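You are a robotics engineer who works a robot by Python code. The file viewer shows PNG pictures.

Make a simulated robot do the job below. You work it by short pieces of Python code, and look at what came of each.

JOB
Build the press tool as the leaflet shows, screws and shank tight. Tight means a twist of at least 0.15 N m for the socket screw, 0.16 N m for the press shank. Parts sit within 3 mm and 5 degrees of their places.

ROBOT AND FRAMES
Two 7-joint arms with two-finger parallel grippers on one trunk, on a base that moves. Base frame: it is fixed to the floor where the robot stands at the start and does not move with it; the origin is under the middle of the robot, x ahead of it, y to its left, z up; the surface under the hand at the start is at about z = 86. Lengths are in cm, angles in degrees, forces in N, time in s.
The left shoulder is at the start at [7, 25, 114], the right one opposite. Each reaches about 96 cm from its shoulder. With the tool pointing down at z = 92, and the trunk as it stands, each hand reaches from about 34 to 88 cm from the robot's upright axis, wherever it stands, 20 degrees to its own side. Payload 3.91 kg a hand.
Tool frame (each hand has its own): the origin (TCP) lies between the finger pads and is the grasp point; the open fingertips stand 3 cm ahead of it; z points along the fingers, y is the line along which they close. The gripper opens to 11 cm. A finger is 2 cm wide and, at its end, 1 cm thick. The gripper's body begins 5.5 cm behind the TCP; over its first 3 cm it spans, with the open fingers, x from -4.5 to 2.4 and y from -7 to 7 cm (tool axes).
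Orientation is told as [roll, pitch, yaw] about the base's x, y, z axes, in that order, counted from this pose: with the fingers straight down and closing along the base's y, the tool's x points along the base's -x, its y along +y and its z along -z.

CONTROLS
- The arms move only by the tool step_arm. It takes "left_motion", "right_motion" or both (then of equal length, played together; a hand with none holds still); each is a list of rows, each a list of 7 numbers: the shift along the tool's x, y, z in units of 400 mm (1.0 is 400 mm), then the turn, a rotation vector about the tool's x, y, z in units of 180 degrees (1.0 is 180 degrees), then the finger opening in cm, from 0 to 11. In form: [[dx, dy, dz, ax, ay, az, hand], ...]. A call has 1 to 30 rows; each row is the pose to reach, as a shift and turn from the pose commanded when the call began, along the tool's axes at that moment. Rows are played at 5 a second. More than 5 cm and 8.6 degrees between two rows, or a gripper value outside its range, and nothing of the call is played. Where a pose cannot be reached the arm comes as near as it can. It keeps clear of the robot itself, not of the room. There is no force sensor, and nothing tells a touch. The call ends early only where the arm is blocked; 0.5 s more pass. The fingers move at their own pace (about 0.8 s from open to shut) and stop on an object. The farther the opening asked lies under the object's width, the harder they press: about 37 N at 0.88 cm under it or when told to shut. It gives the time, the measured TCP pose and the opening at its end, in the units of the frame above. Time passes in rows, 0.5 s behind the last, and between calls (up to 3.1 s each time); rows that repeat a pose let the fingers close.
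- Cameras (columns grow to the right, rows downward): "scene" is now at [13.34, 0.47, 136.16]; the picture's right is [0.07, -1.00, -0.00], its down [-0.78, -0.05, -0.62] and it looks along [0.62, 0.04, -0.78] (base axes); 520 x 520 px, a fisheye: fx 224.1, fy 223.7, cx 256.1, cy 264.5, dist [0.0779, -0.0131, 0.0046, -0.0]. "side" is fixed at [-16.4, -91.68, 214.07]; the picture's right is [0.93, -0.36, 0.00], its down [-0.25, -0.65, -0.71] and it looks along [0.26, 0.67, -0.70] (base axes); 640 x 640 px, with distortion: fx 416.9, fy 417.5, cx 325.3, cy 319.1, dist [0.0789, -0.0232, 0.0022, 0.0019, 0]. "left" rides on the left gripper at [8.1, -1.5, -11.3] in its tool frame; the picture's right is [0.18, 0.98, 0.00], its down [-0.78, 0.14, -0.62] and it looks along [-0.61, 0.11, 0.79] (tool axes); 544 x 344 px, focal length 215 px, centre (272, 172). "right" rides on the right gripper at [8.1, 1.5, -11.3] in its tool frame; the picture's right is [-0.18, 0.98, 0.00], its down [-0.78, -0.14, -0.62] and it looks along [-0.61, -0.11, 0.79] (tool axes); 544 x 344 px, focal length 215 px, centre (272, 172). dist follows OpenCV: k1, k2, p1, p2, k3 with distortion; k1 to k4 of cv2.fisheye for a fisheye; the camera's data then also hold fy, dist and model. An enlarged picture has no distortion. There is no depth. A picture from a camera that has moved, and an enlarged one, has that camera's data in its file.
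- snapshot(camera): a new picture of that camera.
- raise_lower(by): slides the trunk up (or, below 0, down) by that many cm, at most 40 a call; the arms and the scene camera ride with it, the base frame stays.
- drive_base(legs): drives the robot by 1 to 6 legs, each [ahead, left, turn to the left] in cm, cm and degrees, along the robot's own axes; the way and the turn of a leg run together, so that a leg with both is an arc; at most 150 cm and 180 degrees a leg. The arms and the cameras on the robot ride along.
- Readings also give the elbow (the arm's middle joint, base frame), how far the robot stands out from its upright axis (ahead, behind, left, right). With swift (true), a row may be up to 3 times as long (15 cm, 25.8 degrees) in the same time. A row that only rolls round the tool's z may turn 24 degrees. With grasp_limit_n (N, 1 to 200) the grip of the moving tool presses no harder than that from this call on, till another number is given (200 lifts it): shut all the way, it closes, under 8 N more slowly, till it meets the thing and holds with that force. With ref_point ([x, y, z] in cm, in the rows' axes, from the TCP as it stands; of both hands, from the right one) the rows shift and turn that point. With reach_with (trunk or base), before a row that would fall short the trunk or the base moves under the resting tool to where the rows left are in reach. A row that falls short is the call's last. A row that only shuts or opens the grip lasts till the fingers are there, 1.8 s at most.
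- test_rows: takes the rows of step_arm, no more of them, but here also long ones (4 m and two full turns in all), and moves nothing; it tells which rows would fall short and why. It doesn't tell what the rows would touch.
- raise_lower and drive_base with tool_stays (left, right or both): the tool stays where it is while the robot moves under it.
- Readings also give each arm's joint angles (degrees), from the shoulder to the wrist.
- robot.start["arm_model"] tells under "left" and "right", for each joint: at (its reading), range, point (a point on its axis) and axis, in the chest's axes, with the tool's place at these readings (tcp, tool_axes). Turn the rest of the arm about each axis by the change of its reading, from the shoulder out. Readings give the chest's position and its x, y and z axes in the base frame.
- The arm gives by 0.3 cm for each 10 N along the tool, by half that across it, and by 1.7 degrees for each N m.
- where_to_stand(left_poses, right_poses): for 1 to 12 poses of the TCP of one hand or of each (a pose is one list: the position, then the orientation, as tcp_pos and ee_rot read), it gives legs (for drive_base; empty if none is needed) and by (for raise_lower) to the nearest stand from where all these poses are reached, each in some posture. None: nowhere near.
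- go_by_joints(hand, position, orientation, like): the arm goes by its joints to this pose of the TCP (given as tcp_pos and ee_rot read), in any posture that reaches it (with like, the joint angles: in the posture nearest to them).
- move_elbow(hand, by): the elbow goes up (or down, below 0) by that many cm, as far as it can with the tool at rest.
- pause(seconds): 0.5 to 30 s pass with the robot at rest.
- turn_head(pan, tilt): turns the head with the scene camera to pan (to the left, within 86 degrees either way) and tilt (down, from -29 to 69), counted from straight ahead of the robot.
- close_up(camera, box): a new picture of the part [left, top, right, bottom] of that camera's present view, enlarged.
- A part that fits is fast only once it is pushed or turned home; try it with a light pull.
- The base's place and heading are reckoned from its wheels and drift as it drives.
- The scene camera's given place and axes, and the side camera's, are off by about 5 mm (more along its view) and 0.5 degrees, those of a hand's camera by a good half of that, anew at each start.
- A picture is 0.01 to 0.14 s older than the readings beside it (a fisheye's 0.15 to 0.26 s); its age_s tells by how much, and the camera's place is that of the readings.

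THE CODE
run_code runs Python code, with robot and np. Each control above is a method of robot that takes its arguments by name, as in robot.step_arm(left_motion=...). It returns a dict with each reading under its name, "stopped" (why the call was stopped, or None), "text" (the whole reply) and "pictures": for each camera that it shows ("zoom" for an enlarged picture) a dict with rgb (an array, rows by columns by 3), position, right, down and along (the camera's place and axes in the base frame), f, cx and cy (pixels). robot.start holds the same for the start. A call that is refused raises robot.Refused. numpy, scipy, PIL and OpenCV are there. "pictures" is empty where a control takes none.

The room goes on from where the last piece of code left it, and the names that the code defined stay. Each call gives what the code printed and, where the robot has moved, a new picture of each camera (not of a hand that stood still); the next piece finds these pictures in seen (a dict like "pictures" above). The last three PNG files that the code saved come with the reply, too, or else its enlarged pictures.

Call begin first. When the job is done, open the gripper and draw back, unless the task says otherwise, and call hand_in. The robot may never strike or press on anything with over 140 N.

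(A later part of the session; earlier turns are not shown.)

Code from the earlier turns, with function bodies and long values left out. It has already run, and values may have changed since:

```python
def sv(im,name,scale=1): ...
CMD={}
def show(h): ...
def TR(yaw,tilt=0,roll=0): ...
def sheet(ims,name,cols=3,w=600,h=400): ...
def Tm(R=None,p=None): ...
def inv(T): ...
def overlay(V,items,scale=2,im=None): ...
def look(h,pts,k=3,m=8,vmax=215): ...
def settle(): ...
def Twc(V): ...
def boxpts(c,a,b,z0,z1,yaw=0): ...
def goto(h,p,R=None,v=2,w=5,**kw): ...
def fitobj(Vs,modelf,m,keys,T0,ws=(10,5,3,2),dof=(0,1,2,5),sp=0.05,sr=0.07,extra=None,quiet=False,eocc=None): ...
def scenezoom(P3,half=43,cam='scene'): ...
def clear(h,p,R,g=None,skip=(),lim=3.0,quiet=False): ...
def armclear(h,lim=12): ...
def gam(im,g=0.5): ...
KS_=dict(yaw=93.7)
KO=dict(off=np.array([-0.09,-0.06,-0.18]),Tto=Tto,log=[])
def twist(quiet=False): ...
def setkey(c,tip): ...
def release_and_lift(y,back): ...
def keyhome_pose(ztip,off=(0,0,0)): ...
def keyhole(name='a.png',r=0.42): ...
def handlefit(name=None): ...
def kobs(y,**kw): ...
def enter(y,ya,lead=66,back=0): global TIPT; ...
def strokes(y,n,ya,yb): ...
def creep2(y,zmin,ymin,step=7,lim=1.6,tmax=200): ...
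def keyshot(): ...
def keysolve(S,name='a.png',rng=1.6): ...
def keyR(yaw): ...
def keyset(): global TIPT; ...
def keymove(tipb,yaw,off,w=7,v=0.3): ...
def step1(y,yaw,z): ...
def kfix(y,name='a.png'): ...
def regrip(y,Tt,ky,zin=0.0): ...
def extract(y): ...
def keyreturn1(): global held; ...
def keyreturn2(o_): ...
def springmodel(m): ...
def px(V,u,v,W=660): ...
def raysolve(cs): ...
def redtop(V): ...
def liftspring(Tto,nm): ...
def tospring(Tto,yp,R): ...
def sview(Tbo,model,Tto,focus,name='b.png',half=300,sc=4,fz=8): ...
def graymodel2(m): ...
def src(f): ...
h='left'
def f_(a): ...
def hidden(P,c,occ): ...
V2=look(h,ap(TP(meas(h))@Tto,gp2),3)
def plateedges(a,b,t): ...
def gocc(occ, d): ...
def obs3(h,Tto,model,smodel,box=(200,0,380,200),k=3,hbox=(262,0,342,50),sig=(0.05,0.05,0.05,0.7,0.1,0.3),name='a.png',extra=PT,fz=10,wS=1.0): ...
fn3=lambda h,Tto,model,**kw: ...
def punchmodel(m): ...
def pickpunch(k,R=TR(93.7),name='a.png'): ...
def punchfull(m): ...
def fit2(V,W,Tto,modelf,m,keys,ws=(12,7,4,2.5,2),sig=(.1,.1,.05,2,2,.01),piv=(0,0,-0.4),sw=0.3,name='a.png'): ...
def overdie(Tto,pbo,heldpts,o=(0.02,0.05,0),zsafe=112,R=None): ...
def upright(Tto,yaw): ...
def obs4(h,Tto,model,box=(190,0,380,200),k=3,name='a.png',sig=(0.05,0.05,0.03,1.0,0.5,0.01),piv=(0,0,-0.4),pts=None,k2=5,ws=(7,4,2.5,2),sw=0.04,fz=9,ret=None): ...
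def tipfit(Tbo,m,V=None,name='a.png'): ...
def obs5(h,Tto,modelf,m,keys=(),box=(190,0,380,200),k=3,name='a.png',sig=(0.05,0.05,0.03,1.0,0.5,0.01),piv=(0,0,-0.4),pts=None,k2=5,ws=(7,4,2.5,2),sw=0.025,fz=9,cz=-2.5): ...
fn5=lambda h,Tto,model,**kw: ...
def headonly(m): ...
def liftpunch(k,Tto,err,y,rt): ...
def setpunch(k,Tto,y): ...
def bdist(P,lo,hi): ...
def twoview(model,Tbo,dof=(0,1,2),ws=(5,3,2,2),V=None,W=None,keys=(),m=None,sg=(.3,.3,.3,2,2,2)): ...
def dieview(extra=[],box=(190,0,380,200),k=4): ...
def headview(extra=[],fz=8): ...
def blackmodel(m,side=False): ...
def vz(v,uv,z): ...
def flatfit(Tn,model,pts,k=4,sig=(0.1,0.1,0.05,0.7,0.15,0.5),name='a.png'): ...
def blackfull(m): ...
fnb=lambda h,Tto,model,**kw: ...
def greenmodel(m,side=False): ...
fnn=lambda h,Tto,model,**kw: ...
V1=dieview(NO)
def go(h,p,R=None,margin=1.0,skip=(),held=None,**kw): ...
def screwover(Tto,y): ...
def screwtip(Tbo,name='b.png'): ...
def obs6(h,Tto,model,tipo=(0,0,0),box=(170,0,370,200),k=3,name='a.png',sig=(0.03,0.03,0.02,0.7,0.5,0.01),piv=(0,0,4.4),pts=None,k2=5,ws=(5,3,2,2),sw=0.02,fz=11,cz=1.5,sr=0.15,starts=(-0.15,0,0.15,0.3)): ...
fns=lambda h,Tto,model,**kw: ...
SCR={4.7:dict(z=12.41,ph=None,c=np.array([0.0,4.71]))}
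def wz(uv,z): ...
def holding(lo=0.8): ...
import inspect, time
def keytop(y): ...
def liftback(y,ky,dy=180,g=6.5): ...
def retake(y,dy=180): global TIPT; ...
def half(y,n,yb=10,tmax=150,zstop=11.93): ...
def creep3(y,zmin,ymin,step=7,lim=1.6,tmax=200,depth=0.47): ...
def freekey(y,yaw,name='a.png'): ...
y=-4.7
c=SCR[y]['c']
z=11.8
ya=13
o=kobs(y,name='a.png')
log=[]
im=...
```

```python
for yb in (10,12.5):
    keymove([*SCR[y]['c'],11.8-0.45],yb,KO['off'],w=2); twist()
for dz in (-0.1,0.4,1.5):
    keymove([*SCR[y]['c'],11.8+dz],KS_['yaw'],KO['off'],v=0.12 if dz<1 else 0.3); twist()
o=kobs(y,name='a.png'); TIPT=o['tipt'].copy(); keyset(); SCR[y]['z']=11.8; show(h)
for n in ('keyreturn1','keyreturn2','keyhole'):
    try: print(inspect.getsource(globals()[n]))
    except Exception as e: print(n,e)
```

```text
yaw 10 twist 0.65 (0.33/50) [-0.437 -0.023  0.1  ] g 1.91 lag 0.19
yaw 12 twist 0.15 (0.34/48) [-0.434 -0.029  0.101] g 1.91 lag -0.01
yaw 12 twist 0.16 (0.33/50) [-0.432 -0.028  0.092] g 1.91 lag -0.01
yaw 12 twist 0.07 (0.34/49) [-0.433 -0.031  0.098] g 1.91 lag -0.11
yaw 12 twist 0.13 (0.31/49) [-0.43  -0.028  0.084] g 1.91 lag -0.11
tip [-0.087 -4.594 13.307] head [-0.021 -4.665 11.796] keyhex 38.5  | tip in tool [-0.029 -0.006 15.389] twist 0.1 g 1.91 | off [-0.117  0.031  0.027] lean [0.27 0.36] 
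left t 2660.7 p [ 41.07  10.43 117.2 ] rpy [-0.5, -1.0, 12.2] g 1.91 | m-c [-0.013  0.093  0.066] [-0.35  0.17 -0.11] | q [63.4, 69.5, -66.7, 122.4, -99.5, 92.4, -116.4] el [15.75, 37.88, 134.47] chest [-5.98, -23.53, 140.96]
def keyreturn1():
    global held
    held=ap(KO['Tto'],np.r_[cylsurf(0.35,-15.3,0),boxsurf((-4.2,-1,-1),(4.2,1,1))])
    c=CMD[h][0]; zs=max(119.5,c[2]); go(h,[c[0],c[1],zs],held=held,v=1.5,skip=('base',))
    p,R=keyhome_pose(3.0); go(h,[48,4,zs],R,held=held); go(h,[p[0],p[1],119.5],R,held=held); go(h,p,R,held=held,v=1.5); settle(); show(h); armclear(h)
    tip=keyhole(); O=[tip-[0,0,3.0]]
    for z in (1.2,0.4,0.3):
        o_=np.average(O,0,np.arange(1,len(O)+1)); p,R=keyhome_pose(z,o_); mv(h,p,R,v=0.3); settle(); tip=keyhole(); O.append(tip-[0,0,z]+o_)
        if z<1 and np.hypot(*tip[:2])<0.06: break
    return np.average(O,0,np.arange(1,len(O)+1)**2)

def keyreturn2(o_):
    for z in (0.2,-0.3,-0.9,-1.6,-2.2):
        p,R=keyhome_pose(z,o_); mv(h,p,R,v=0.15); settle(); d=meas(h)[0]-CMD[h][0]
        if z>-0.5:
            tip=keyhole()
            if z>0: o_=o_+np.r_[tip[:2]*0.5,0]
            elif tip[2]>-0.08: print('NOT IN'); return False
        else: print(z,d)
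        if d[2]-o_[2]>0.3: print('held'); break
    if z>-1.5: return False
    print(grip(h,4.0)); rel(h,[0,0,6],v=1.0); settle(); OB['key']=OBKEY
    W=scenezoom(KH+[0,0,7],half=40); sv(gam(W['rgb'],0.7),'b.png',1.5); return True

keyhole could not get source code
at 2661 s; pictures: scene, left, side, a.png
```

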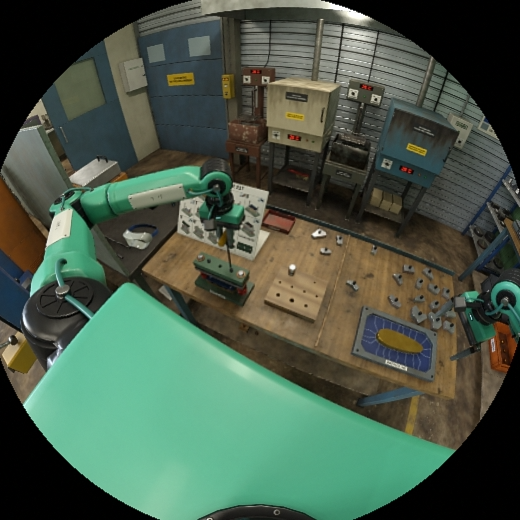

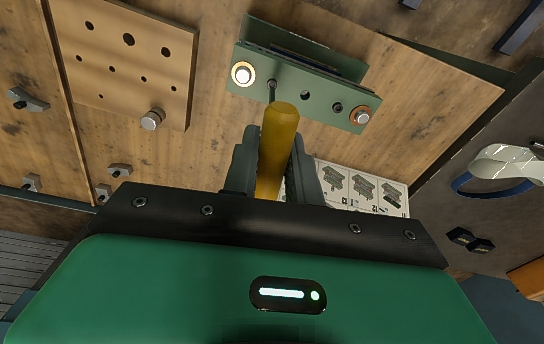

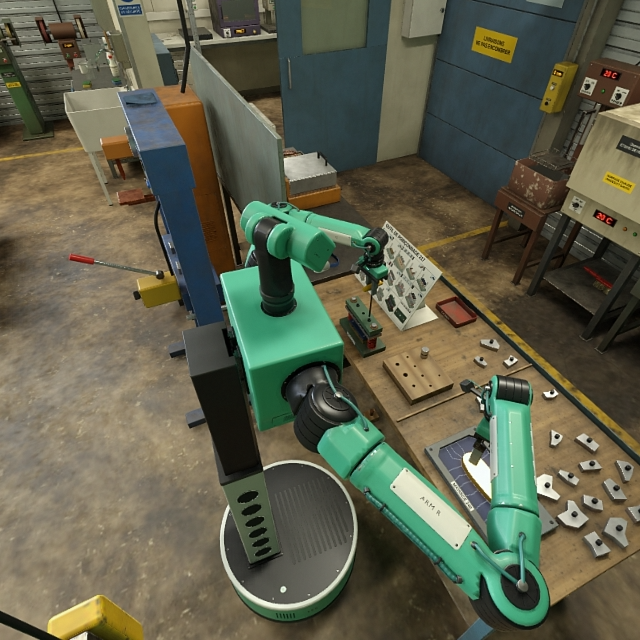

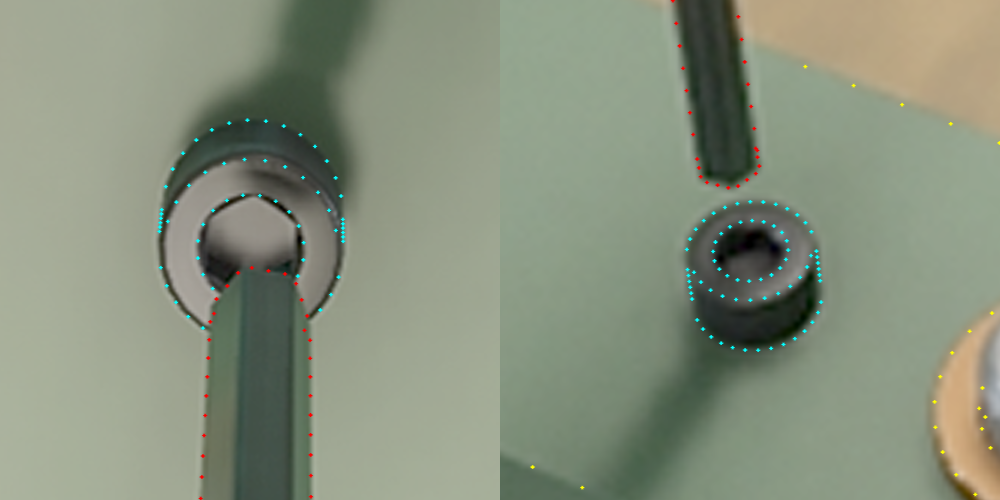

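```python
o_=keyreturn1(); print(o_)
```

```text
left t 2671.4 p [ 58.11 -16.92 107.87] rpy [0.1, -1.0, 93.4] g 1.91 | m-c [ 0.034 -0.041  0.036] [-0.38  0.19 -0.18] | q [68.8, 20.8, -78.4, 80.6, -110.7, 91.1, -28.2] el [36.51, 13.12, 127.83] chest [-5.88, -23.69, 141.01]
arm clear []
0.16/34 0.69/44 tip-hole [-0.127 -0.255  3.023] slip [ 0.002 -0.017] hole shift [0.117 0.056] m-c [ 0.034 -0.041  0.036]
0.20/36 0.60/34 tip-hole [0.004 0.066 1.192] slip [-0.004  0.015] hole shift [0.122 0.074] m-c [ 0.037 -0.026  0.029]
0.21/35 0.37/26 tip-hole [-0.025 -0.039  0.374] slip [0.002 0.017] hole shift [0.034 0.077] m-c [-0.1   -0.082  0.024]
[-0.14  -0.233  0.001]
at 2675 s; pictures: scene, left, side, a.png
```

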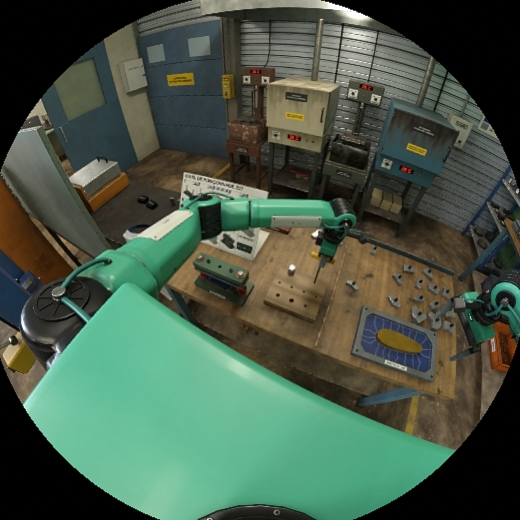

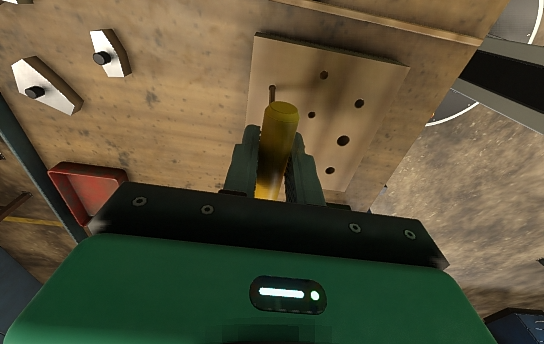

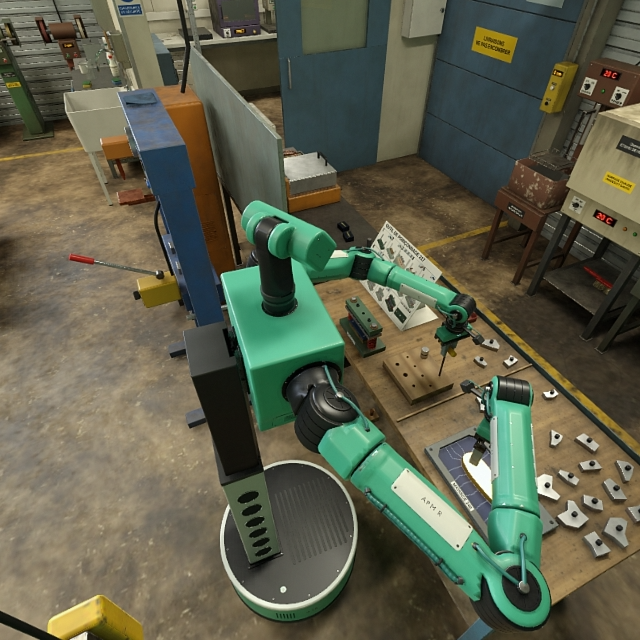

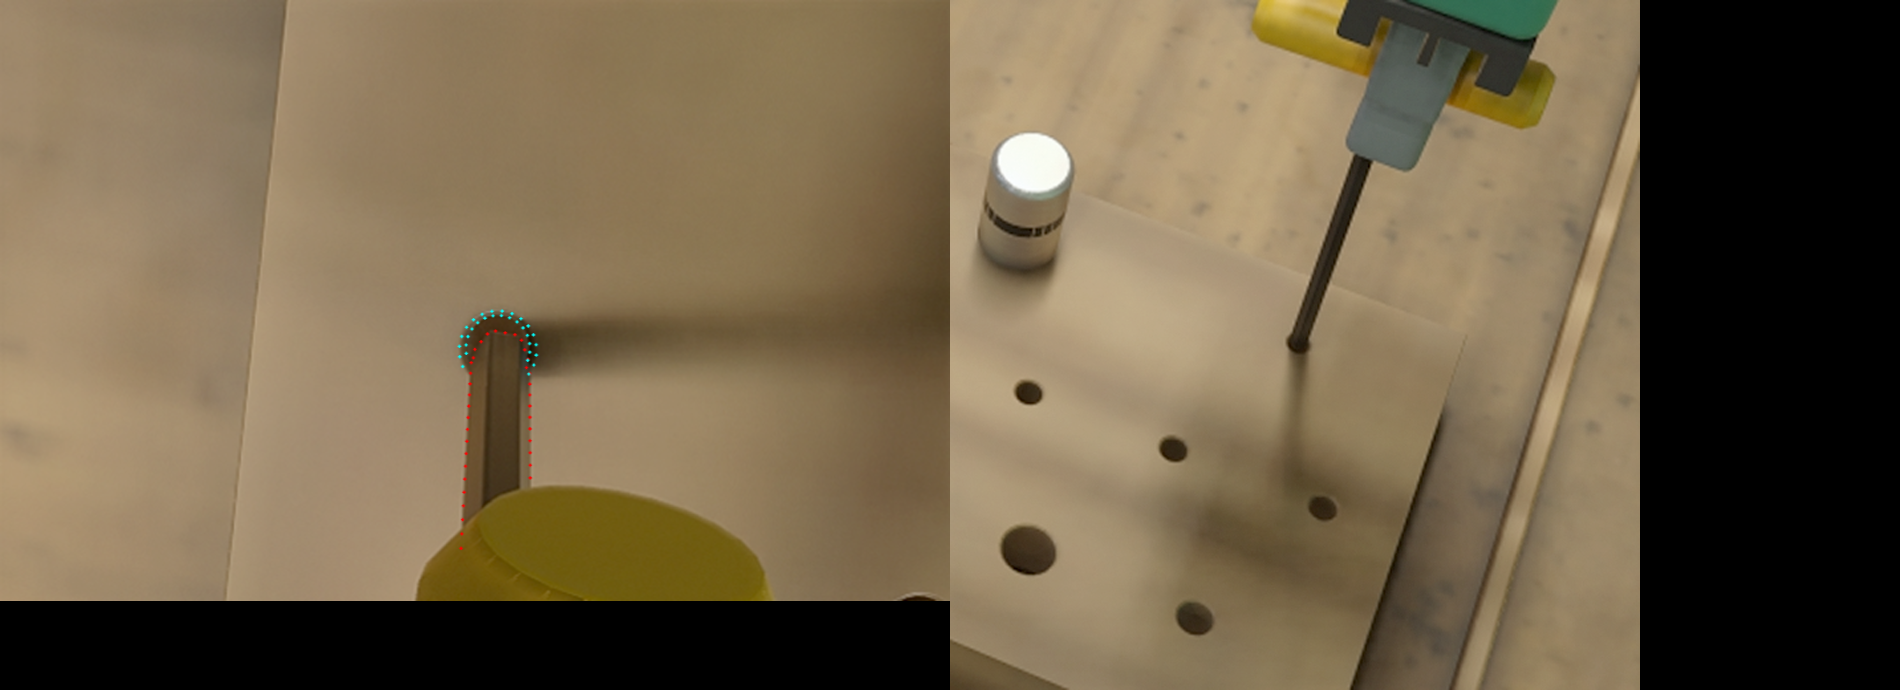

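```python
print(keyreturn2(o_)); show(h)
```

```text
0.24/34 0.33/29 tip-hole [ 0.071 -0.065  0.292] slip [-0.     0.019] hole shift [0.11  0.112] m-c [-0.006 -0.153  0.207]
0.17/27 0.39/19 tip-hole [-0.012 -0.128 -0.199] slip [-0.021  0.173] hole shift [0.129 0.08 ] m-c [ 0.049 -0.206  0.087]
-0.9 [ 0.029 -0.076 -0.093]
-1.6 [ 0.029 -0.246  0.067]
-2.2 [ 0.029 -0.226  0.307]
held
3.98
True
left t 2686.2 p [ 58.2  -16.62 108.92] rpy [0.1, -1.0, 93.4] g 3.98 | m-c [ 0.019 -0.006  0.287] [-0.38  0.19 -0.18] | q [69.6, 21.5, -78.4, 81.4, -109.8, 91.5, -28.2] el [36.87, 13.85, 128.18] chest [-5.89, -23.69, 141.01]
at 2686 s; pictures: scene, left, side, a.png, b.png
```

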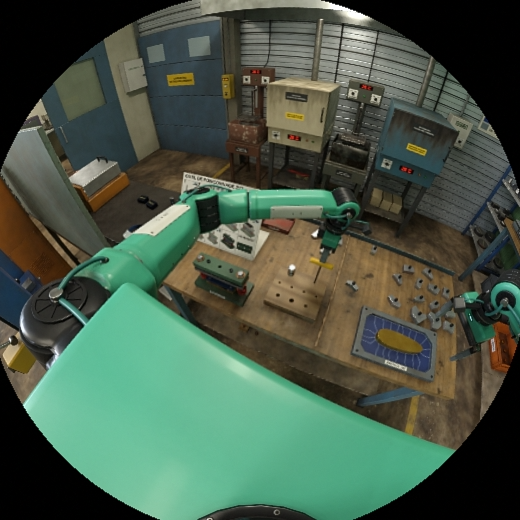

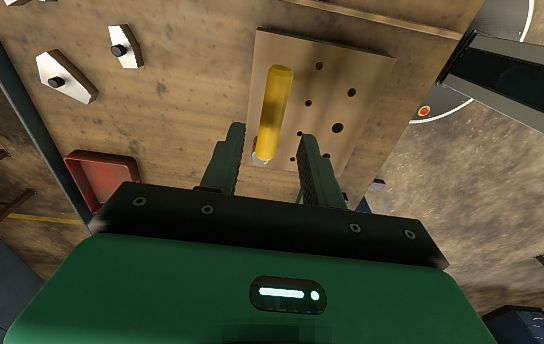

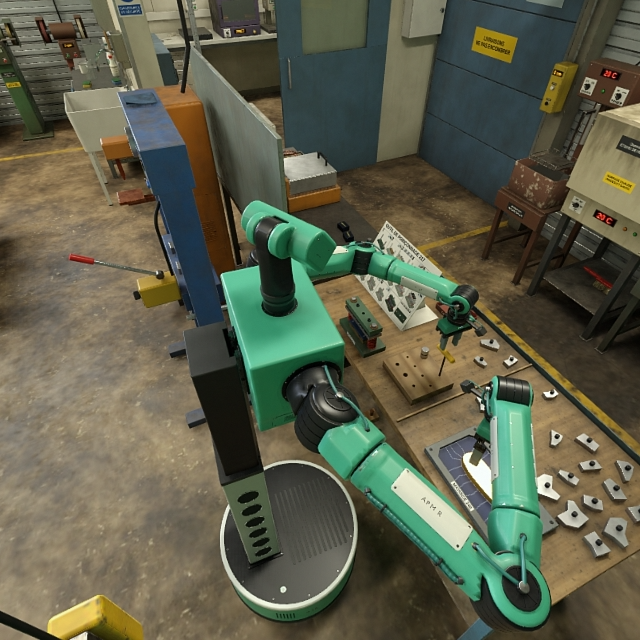

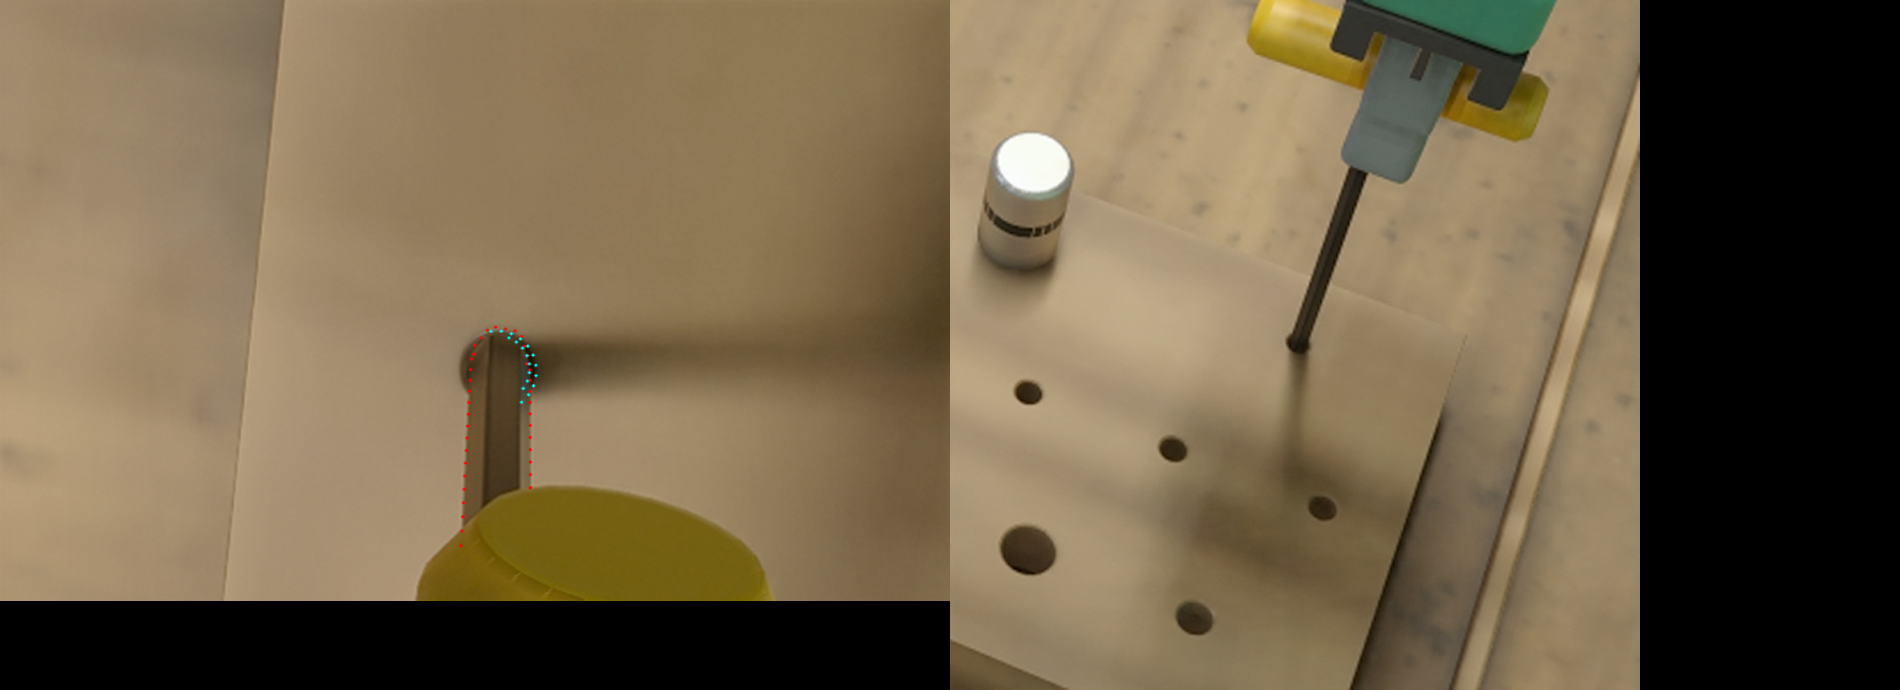

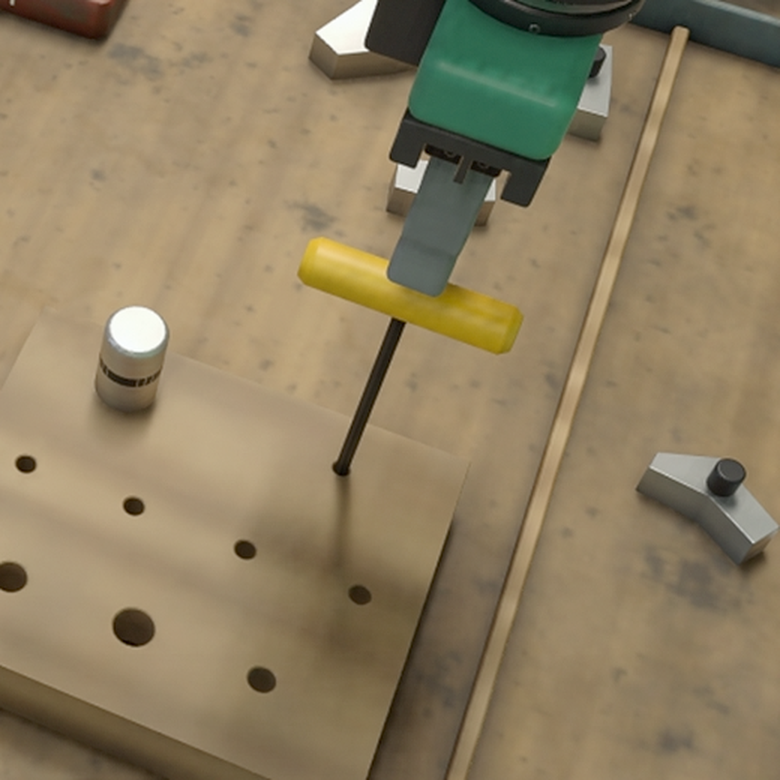

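```python
c=CMD[h][0]; go(h,[c[0],c[1],112],v=2)
SP=np.array([57.7,-6.7,92.0]); spts=boxpts(SP-[2,2,3],SP+[2,2,3]) if len(inspect.signature(boxpts).parameters)==2 else None
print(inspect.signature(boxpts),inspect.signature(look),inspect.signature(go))
go(h,[57.7,-5.5,112],TR(3.7),grip=5.5); go(h,[58.5,-6.2,104],TR(3.7)); settle(); show(h)
V1=look(h,spts,5); sv(gam(V1['rgb'],0.8),'a.png',1.5)
go(h,[57.7,-4.5,104],TR(-60)); settle(); show(h)
V2=look(h,spts,5); sv(gam(V2['rgb'],0.8),'b.png',1.5)
```

```text
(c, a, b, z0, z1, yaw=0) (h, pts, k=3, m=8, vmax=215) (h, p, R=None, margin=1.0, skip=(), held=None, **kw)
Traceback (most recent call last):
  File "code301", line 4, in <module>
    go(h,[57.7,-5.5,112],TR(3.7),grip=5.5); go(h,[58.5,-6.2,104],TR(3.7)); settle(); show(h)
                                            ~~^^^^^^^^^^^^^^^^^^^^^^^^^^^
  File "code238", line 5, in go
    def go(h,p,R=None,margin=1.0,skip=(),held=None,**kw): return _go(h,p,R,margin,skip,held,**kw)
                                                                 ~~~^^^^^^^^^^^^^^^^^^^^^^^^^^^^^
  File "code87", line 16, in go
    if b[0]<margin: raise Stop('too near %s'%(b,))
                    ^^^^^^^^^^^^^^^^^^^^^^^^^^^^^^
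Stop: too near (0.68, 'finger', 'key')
at 2691 s; pictures: scene, left, side
```

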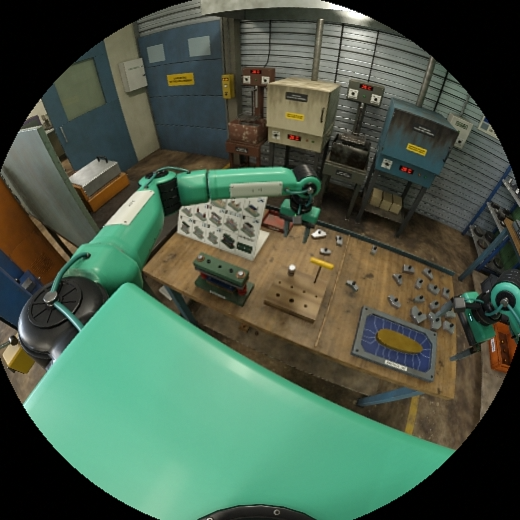

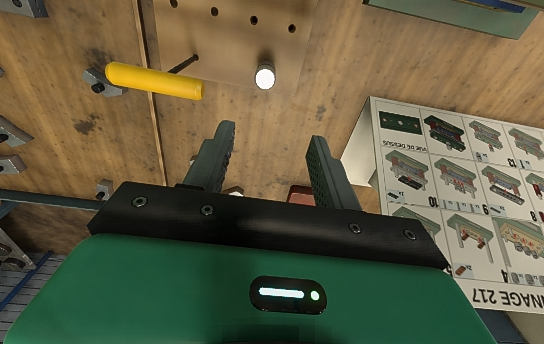

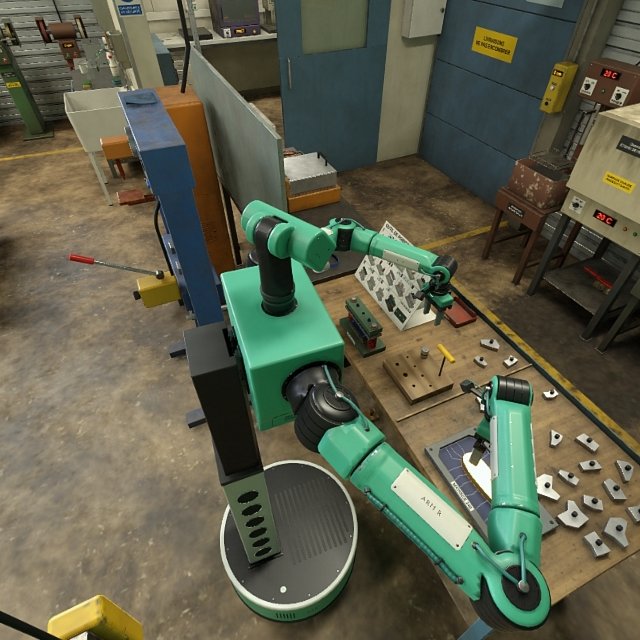

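```python
spts=np.array([[SP[0]+a,SP[1]+b,z] for a in(-2,2) for b in(-2,2) for z in(89,95)])
go(h,[53.5,-2.5,104],TR(3.7)); settle(); show(h)
V1=look(h,spts,5); sv(gam(V1['rgb'],0.8),'a.png',2)
for yw,tl in ((273.7,0),(273.7,8),(273.7,-8),(250,0),(183.7,0),(3.7,0),(320,0),(225,0)):
    print(yw,tl,end=' '); clear(h,[57.7,-6.7,93.2],TR(yw,tl),4.0,skip=('shank','stand'))
W=scenezoom([57.7,-6.7,92],half=20); sv(gam(W['rgb'],0.8),'b.png',3)
```

```text
left t 2693.2 p [ 53.42  -2.52 103.91] rpy [-0.4, 0.1, 3.8] g 5.5 | m-c [-0.08 -0.02 -0.09] [-0.41  0.07  0.1 ] | q [67.9, 41.5, -85.3, 94.2, -107.1, 81.0, -122.3] el [29.97, 26.21, 129.39] chest [-5.95, -23.66, 140.96]
273.7 0 clear [(0.02, 'bump', 'key'), (1.07, 'flange', 'key'), (2.09, 'body', 'key')]
273.7 8 clear [(-0.78, 'bump', 'key'), (-0.01, 'flange', 'key'), (0.79, 'body', 'key')]
273.7 -8 clear [(1.19, 'bump', 'key'), (2.48, 'flange', 'key')]
250 0 clear [(-0.34, 'bump', 'key'), (1.07, 'flange', 'key'), (1.75, 'body', 'key')]
183.7 0 clear [(-0.74, 'body', 'key'), (1.07, 'flange', 'key'), (2.26, 'bump', 'key'), (2.87, 'finger', 'key')]
3.7 0 clear [(-0.74, 'body', 'key'), (1.07, 'flange', 'key'), (2.66, 'bump', 'key'), (2.87, 'finger', 'key')]
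320 0 clear [(0.18, 'bump', 'key'), (0.19, 'body', 'key'), (1.07, 'flange', 'key')]
225 0 clear [(-0.04, 'bump', 'key'), (0.46, 'body', 'key'), (1.07, 'flange', 'key')]
at 2693 s; pictures: scene, left, side, a.png, b.png
```

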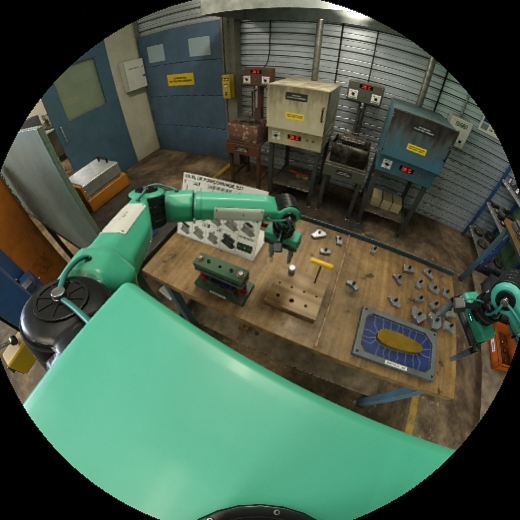

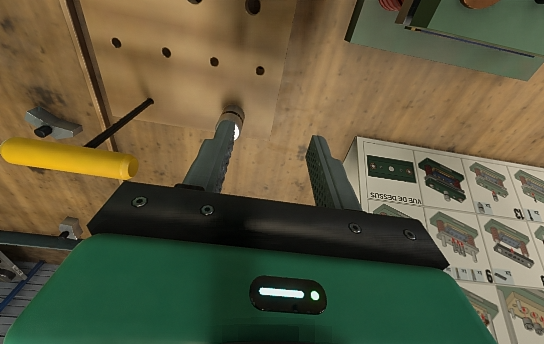

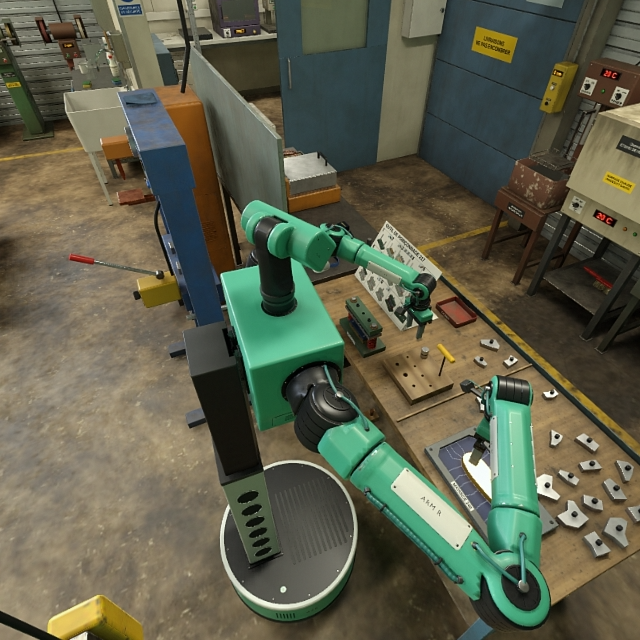

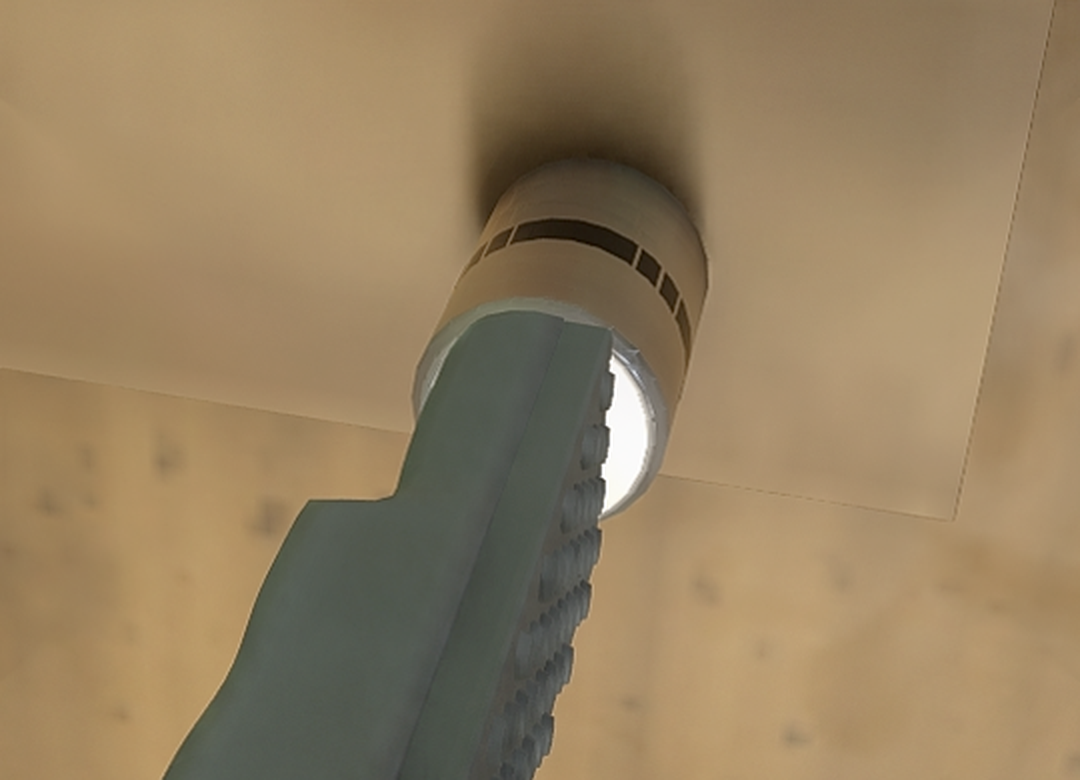

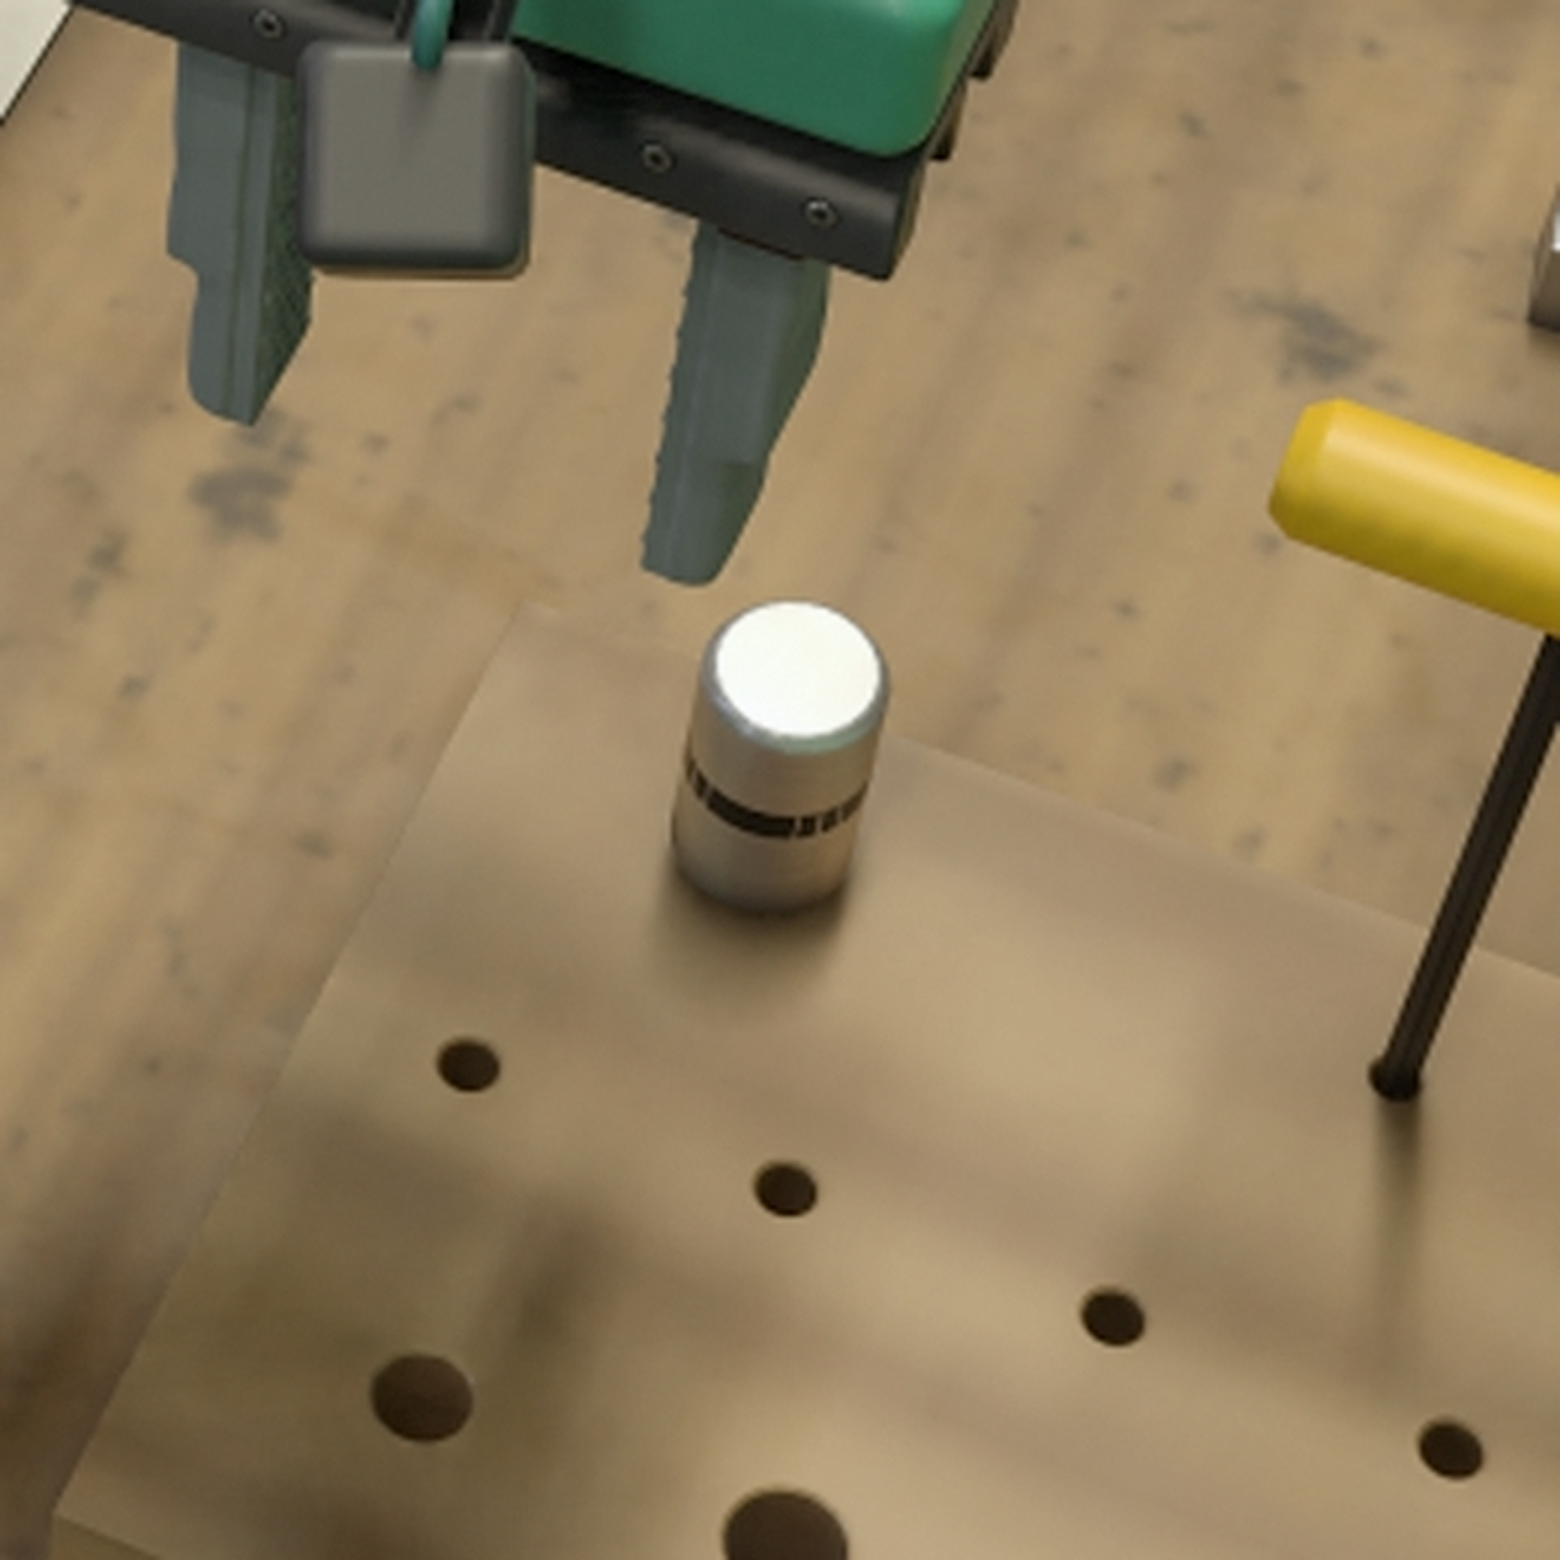

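```python
go(h,[55.0,-5.6,108],TR(3.7),margin=0.9); settle(); V1=look(h,spts,5)
go(h,[56,-2,113]); 
goto(h,[56,-2,113],TR(140)); goto(h,[57.7,-2,113],TR(273.7)); show(h); armclear(h)
go(h,[57.7,-3.5,102],TR(273.7,-15)); settle(); show(h); V2=look(h,spts,5)
def shankmodel(m):
    r=m['r']; ch=m['ch']; H=m['H']
    pr=[('c',(0,0,0),r-ch,28),('c',(0,0,-ch),r,20,'far'),('s',(0,0),r,-H+0.25,-ch-0.05,12),('c',(0,0,-H+m['cb']),r,14,'near'),('c',(0,0,-m['b1']),r,14,'near'),('c',(0,0,-m['b2']),r,14,'near')]
    oc=[('y',(0,0),r-0.03,-H+0.02+m['cb'],-ch)]
    if 'L' in m:
        pr+=[('s',(0,0),m['rt'],-m['L']+.1,-H-0.05,10),('c',(0,0,-m['L']),m['rt'],14,'near')]; oc+=[('y',(0,0),m['rt']-0.03,-m['L']+.02,-0.02)]
    return pr,oc
MS=dict(r=1.3,ch=0.18,H=4.2,cb=0.0,b1=2.0,b2=2.45)
T0=Tm(p=[57.7,-6.7,93.65])
sv(sheet([overlay(dict(V,rgb=gam(V['rgb'],0.8)),[(inv(Twc(V))@T0,*shankmodel(MS))],1.5) for V in (V1,V2)]),'a.png')
```

```text
left t 2708.4 p [ 57.7   -1.94 113.03] rpy [-0.1, -0.1, -86.2] g 5.5 | m-c [0.   0.06 0.03] [-0.11  0.09  0.1 ] | q [61.4, 36.3, -60.4, 90.4, -113.1, 100.8, 140.2] el [30.71, 23.49, 125.99] chest [-5.93, -23.67, 140.96]
arm clear []
left t 2710.6 p [ 57.61  -3.67 101.85] rpy [-0.3, -15.2, -86.1] g 5.5 | m-c [-0.09 -0.17 -0.15] [-0.22  0.28  0.12] | q [49.4, 36.1, -57.3, 84.5, -110.8, 81.9, 132.1] el [26.91, 23.2, 120.41] chest [-5.95, -23.66, 140.96]
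Traceback (most recent call last):
  File "code303", line 14, in <module>
    sv(sheet([overlay(dict(V,rgb=gam(V['rgb'],0.8)),[(inv(Twc(V))@T0,*shankmodel(MS))],1.5) for V in (V1,V2)]),'a.png')
       ~~~~~^^^^^^^^^^^^^^^^^^^^^^^^^^^^^^^^^^^^^^^^^^^^^^^^^^^^^^^^^^^^^^^^^^^^^^^^^^^^^^^^^^^^^^^^^^^^^^^^^^
TypeError: sheet() missing 1 required positional argument: 'name'
at 2711 s; pictures: scene, left, side, 7468_zoom.png, 7479_zoom.png, 7480_zoom.png
```

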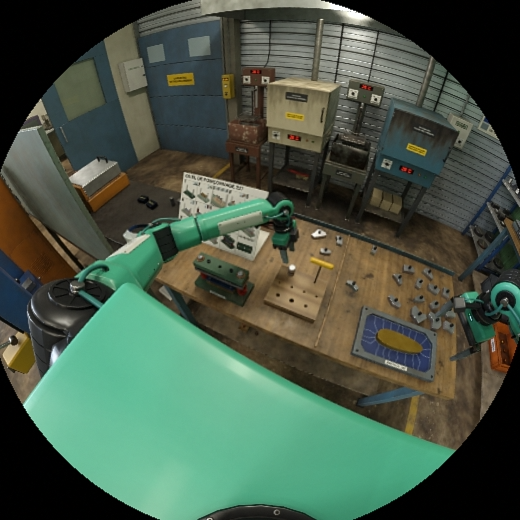

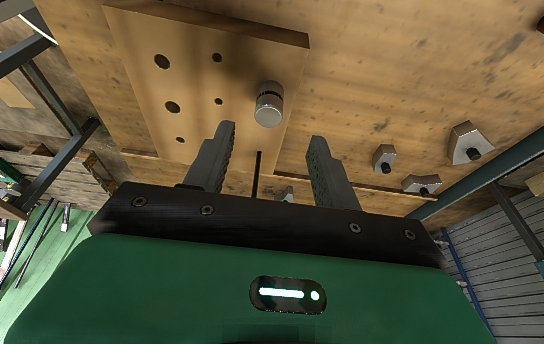

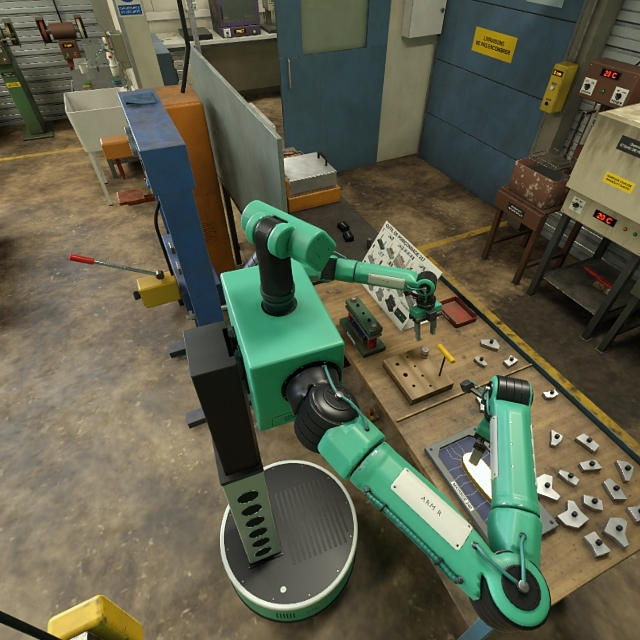

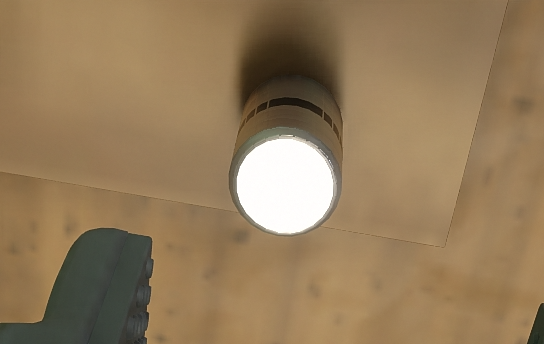

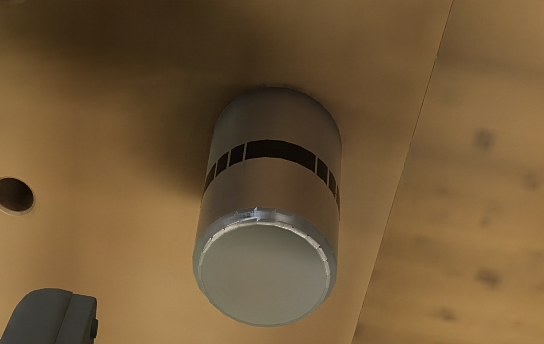

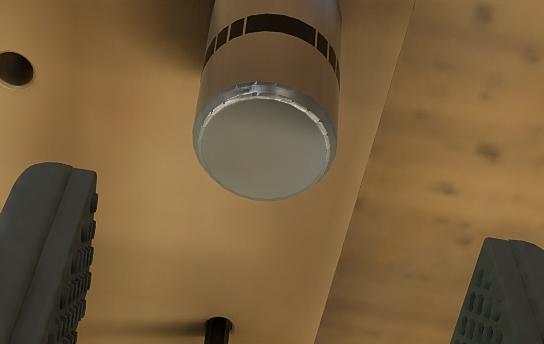

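```python
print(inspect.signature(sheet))
def two(Vs,mod,name='a.png',k=1.5):
    ims=[overlay(dict(V,rgb=gam(V['rgb'],0.8)),[(V['Tco'],*mod)],k) for V in Vs]
    H=max(i.shape[0] for i in ims); sv(np.concatenate([np.pad(i,((0,H-i.shape[0]),(0,0),(0,0))) for i in ims],1),name)
def topmodel(m):
    pr,oc=shankmodel(m); return pr[:3],oc
m1,T1=fitobj([V1,V2],topmodel,MS,['r'],T0,ws=(25,14,8,4),dof=(0,1,2))
for V in (V1,V2): pass
two([V1,V2],shankmodel(m1))
```

```text
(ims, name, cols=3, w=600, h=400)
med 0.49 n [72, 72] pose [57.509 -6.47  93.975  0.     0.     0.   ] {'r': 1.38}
at 2711 s; pictures: a.png
```

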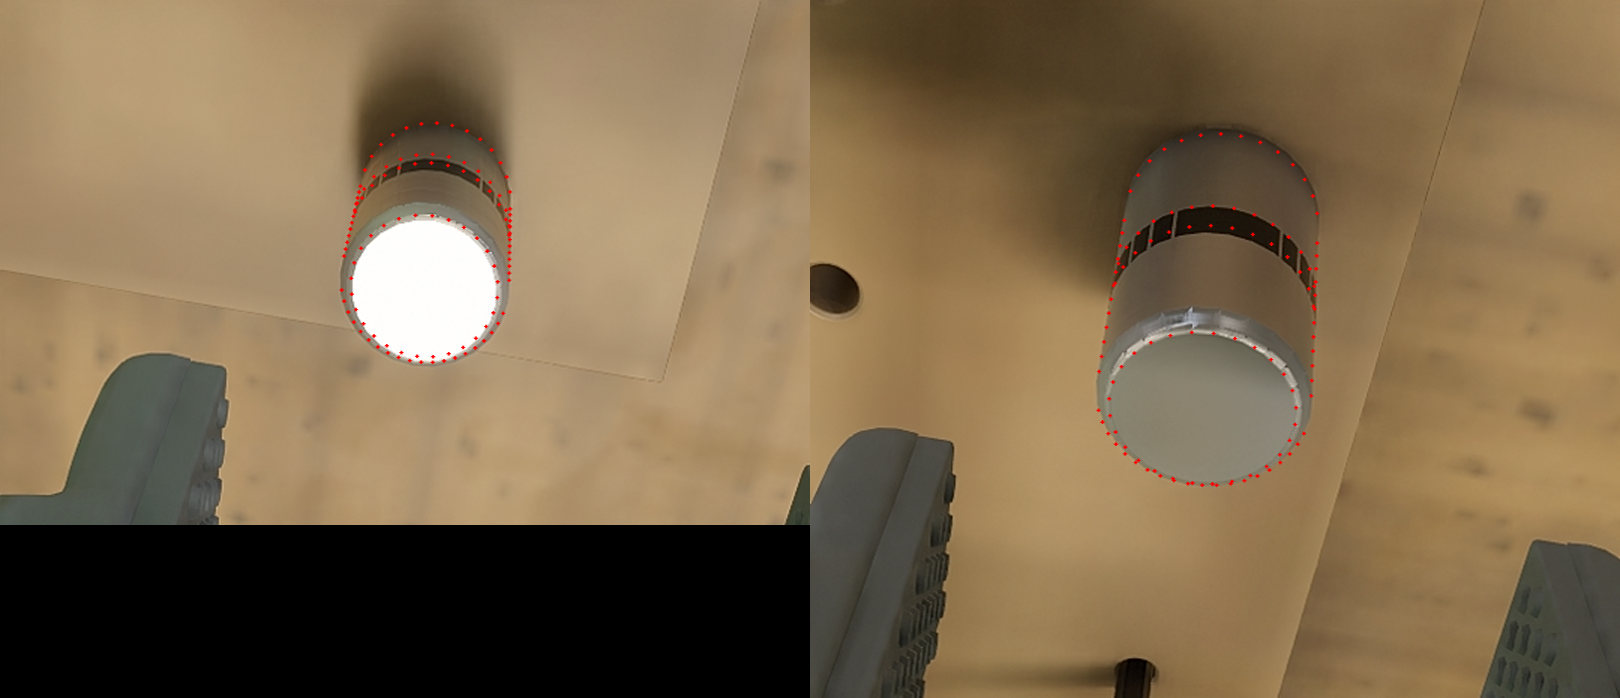

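```python
m1.update(H=4.45,b1=1.8,b2=2.4,ch=0.2)
MS,TS=fitobj([V1,V2],shankmodel,m1,['r','H','b1','b2','ch'],T1,ws=(8,5,3,2),dof=(0,1,2))
two([V1,V2],shankmodel(MS))
for tl in (-12,-15,-18):
    R=TR(273.7,tl); print(tl,R[:,2],end=' '); clear(h,TS[:3,3]+[0,0,-0.3],R,4.2,skip=('shank',))
```

```text
med 0.18 n [114, 113] pose [57.534 -6.457 93.997  0.     0.     0.   ] {'r': 1.389, 'H': 4.303, 'b1': 1.803, 'b2': 2.386, 'ch': 0.208}
-12 [ 0.013 -0.207 -0.978] clear [(1.04, 'tip', 'stand'), (1.87, 'bump', 'key'), (2.8, 'finger', 'stand')]
-15 [ 0.017 -0.258 -0.966] clear [(1.03, 'tip', 'stand'), (2.23, 'bump', 'key'), (2.77, 'finger', 'stand')]
-18 [ 0.02  -0.308 -0.951] clear [(1.02, 'tip', 'stand'), (2.56, 'bump', 'key'), (2.74, 'finger', 'stand')]
at 2711 s; pictures: a.png
```

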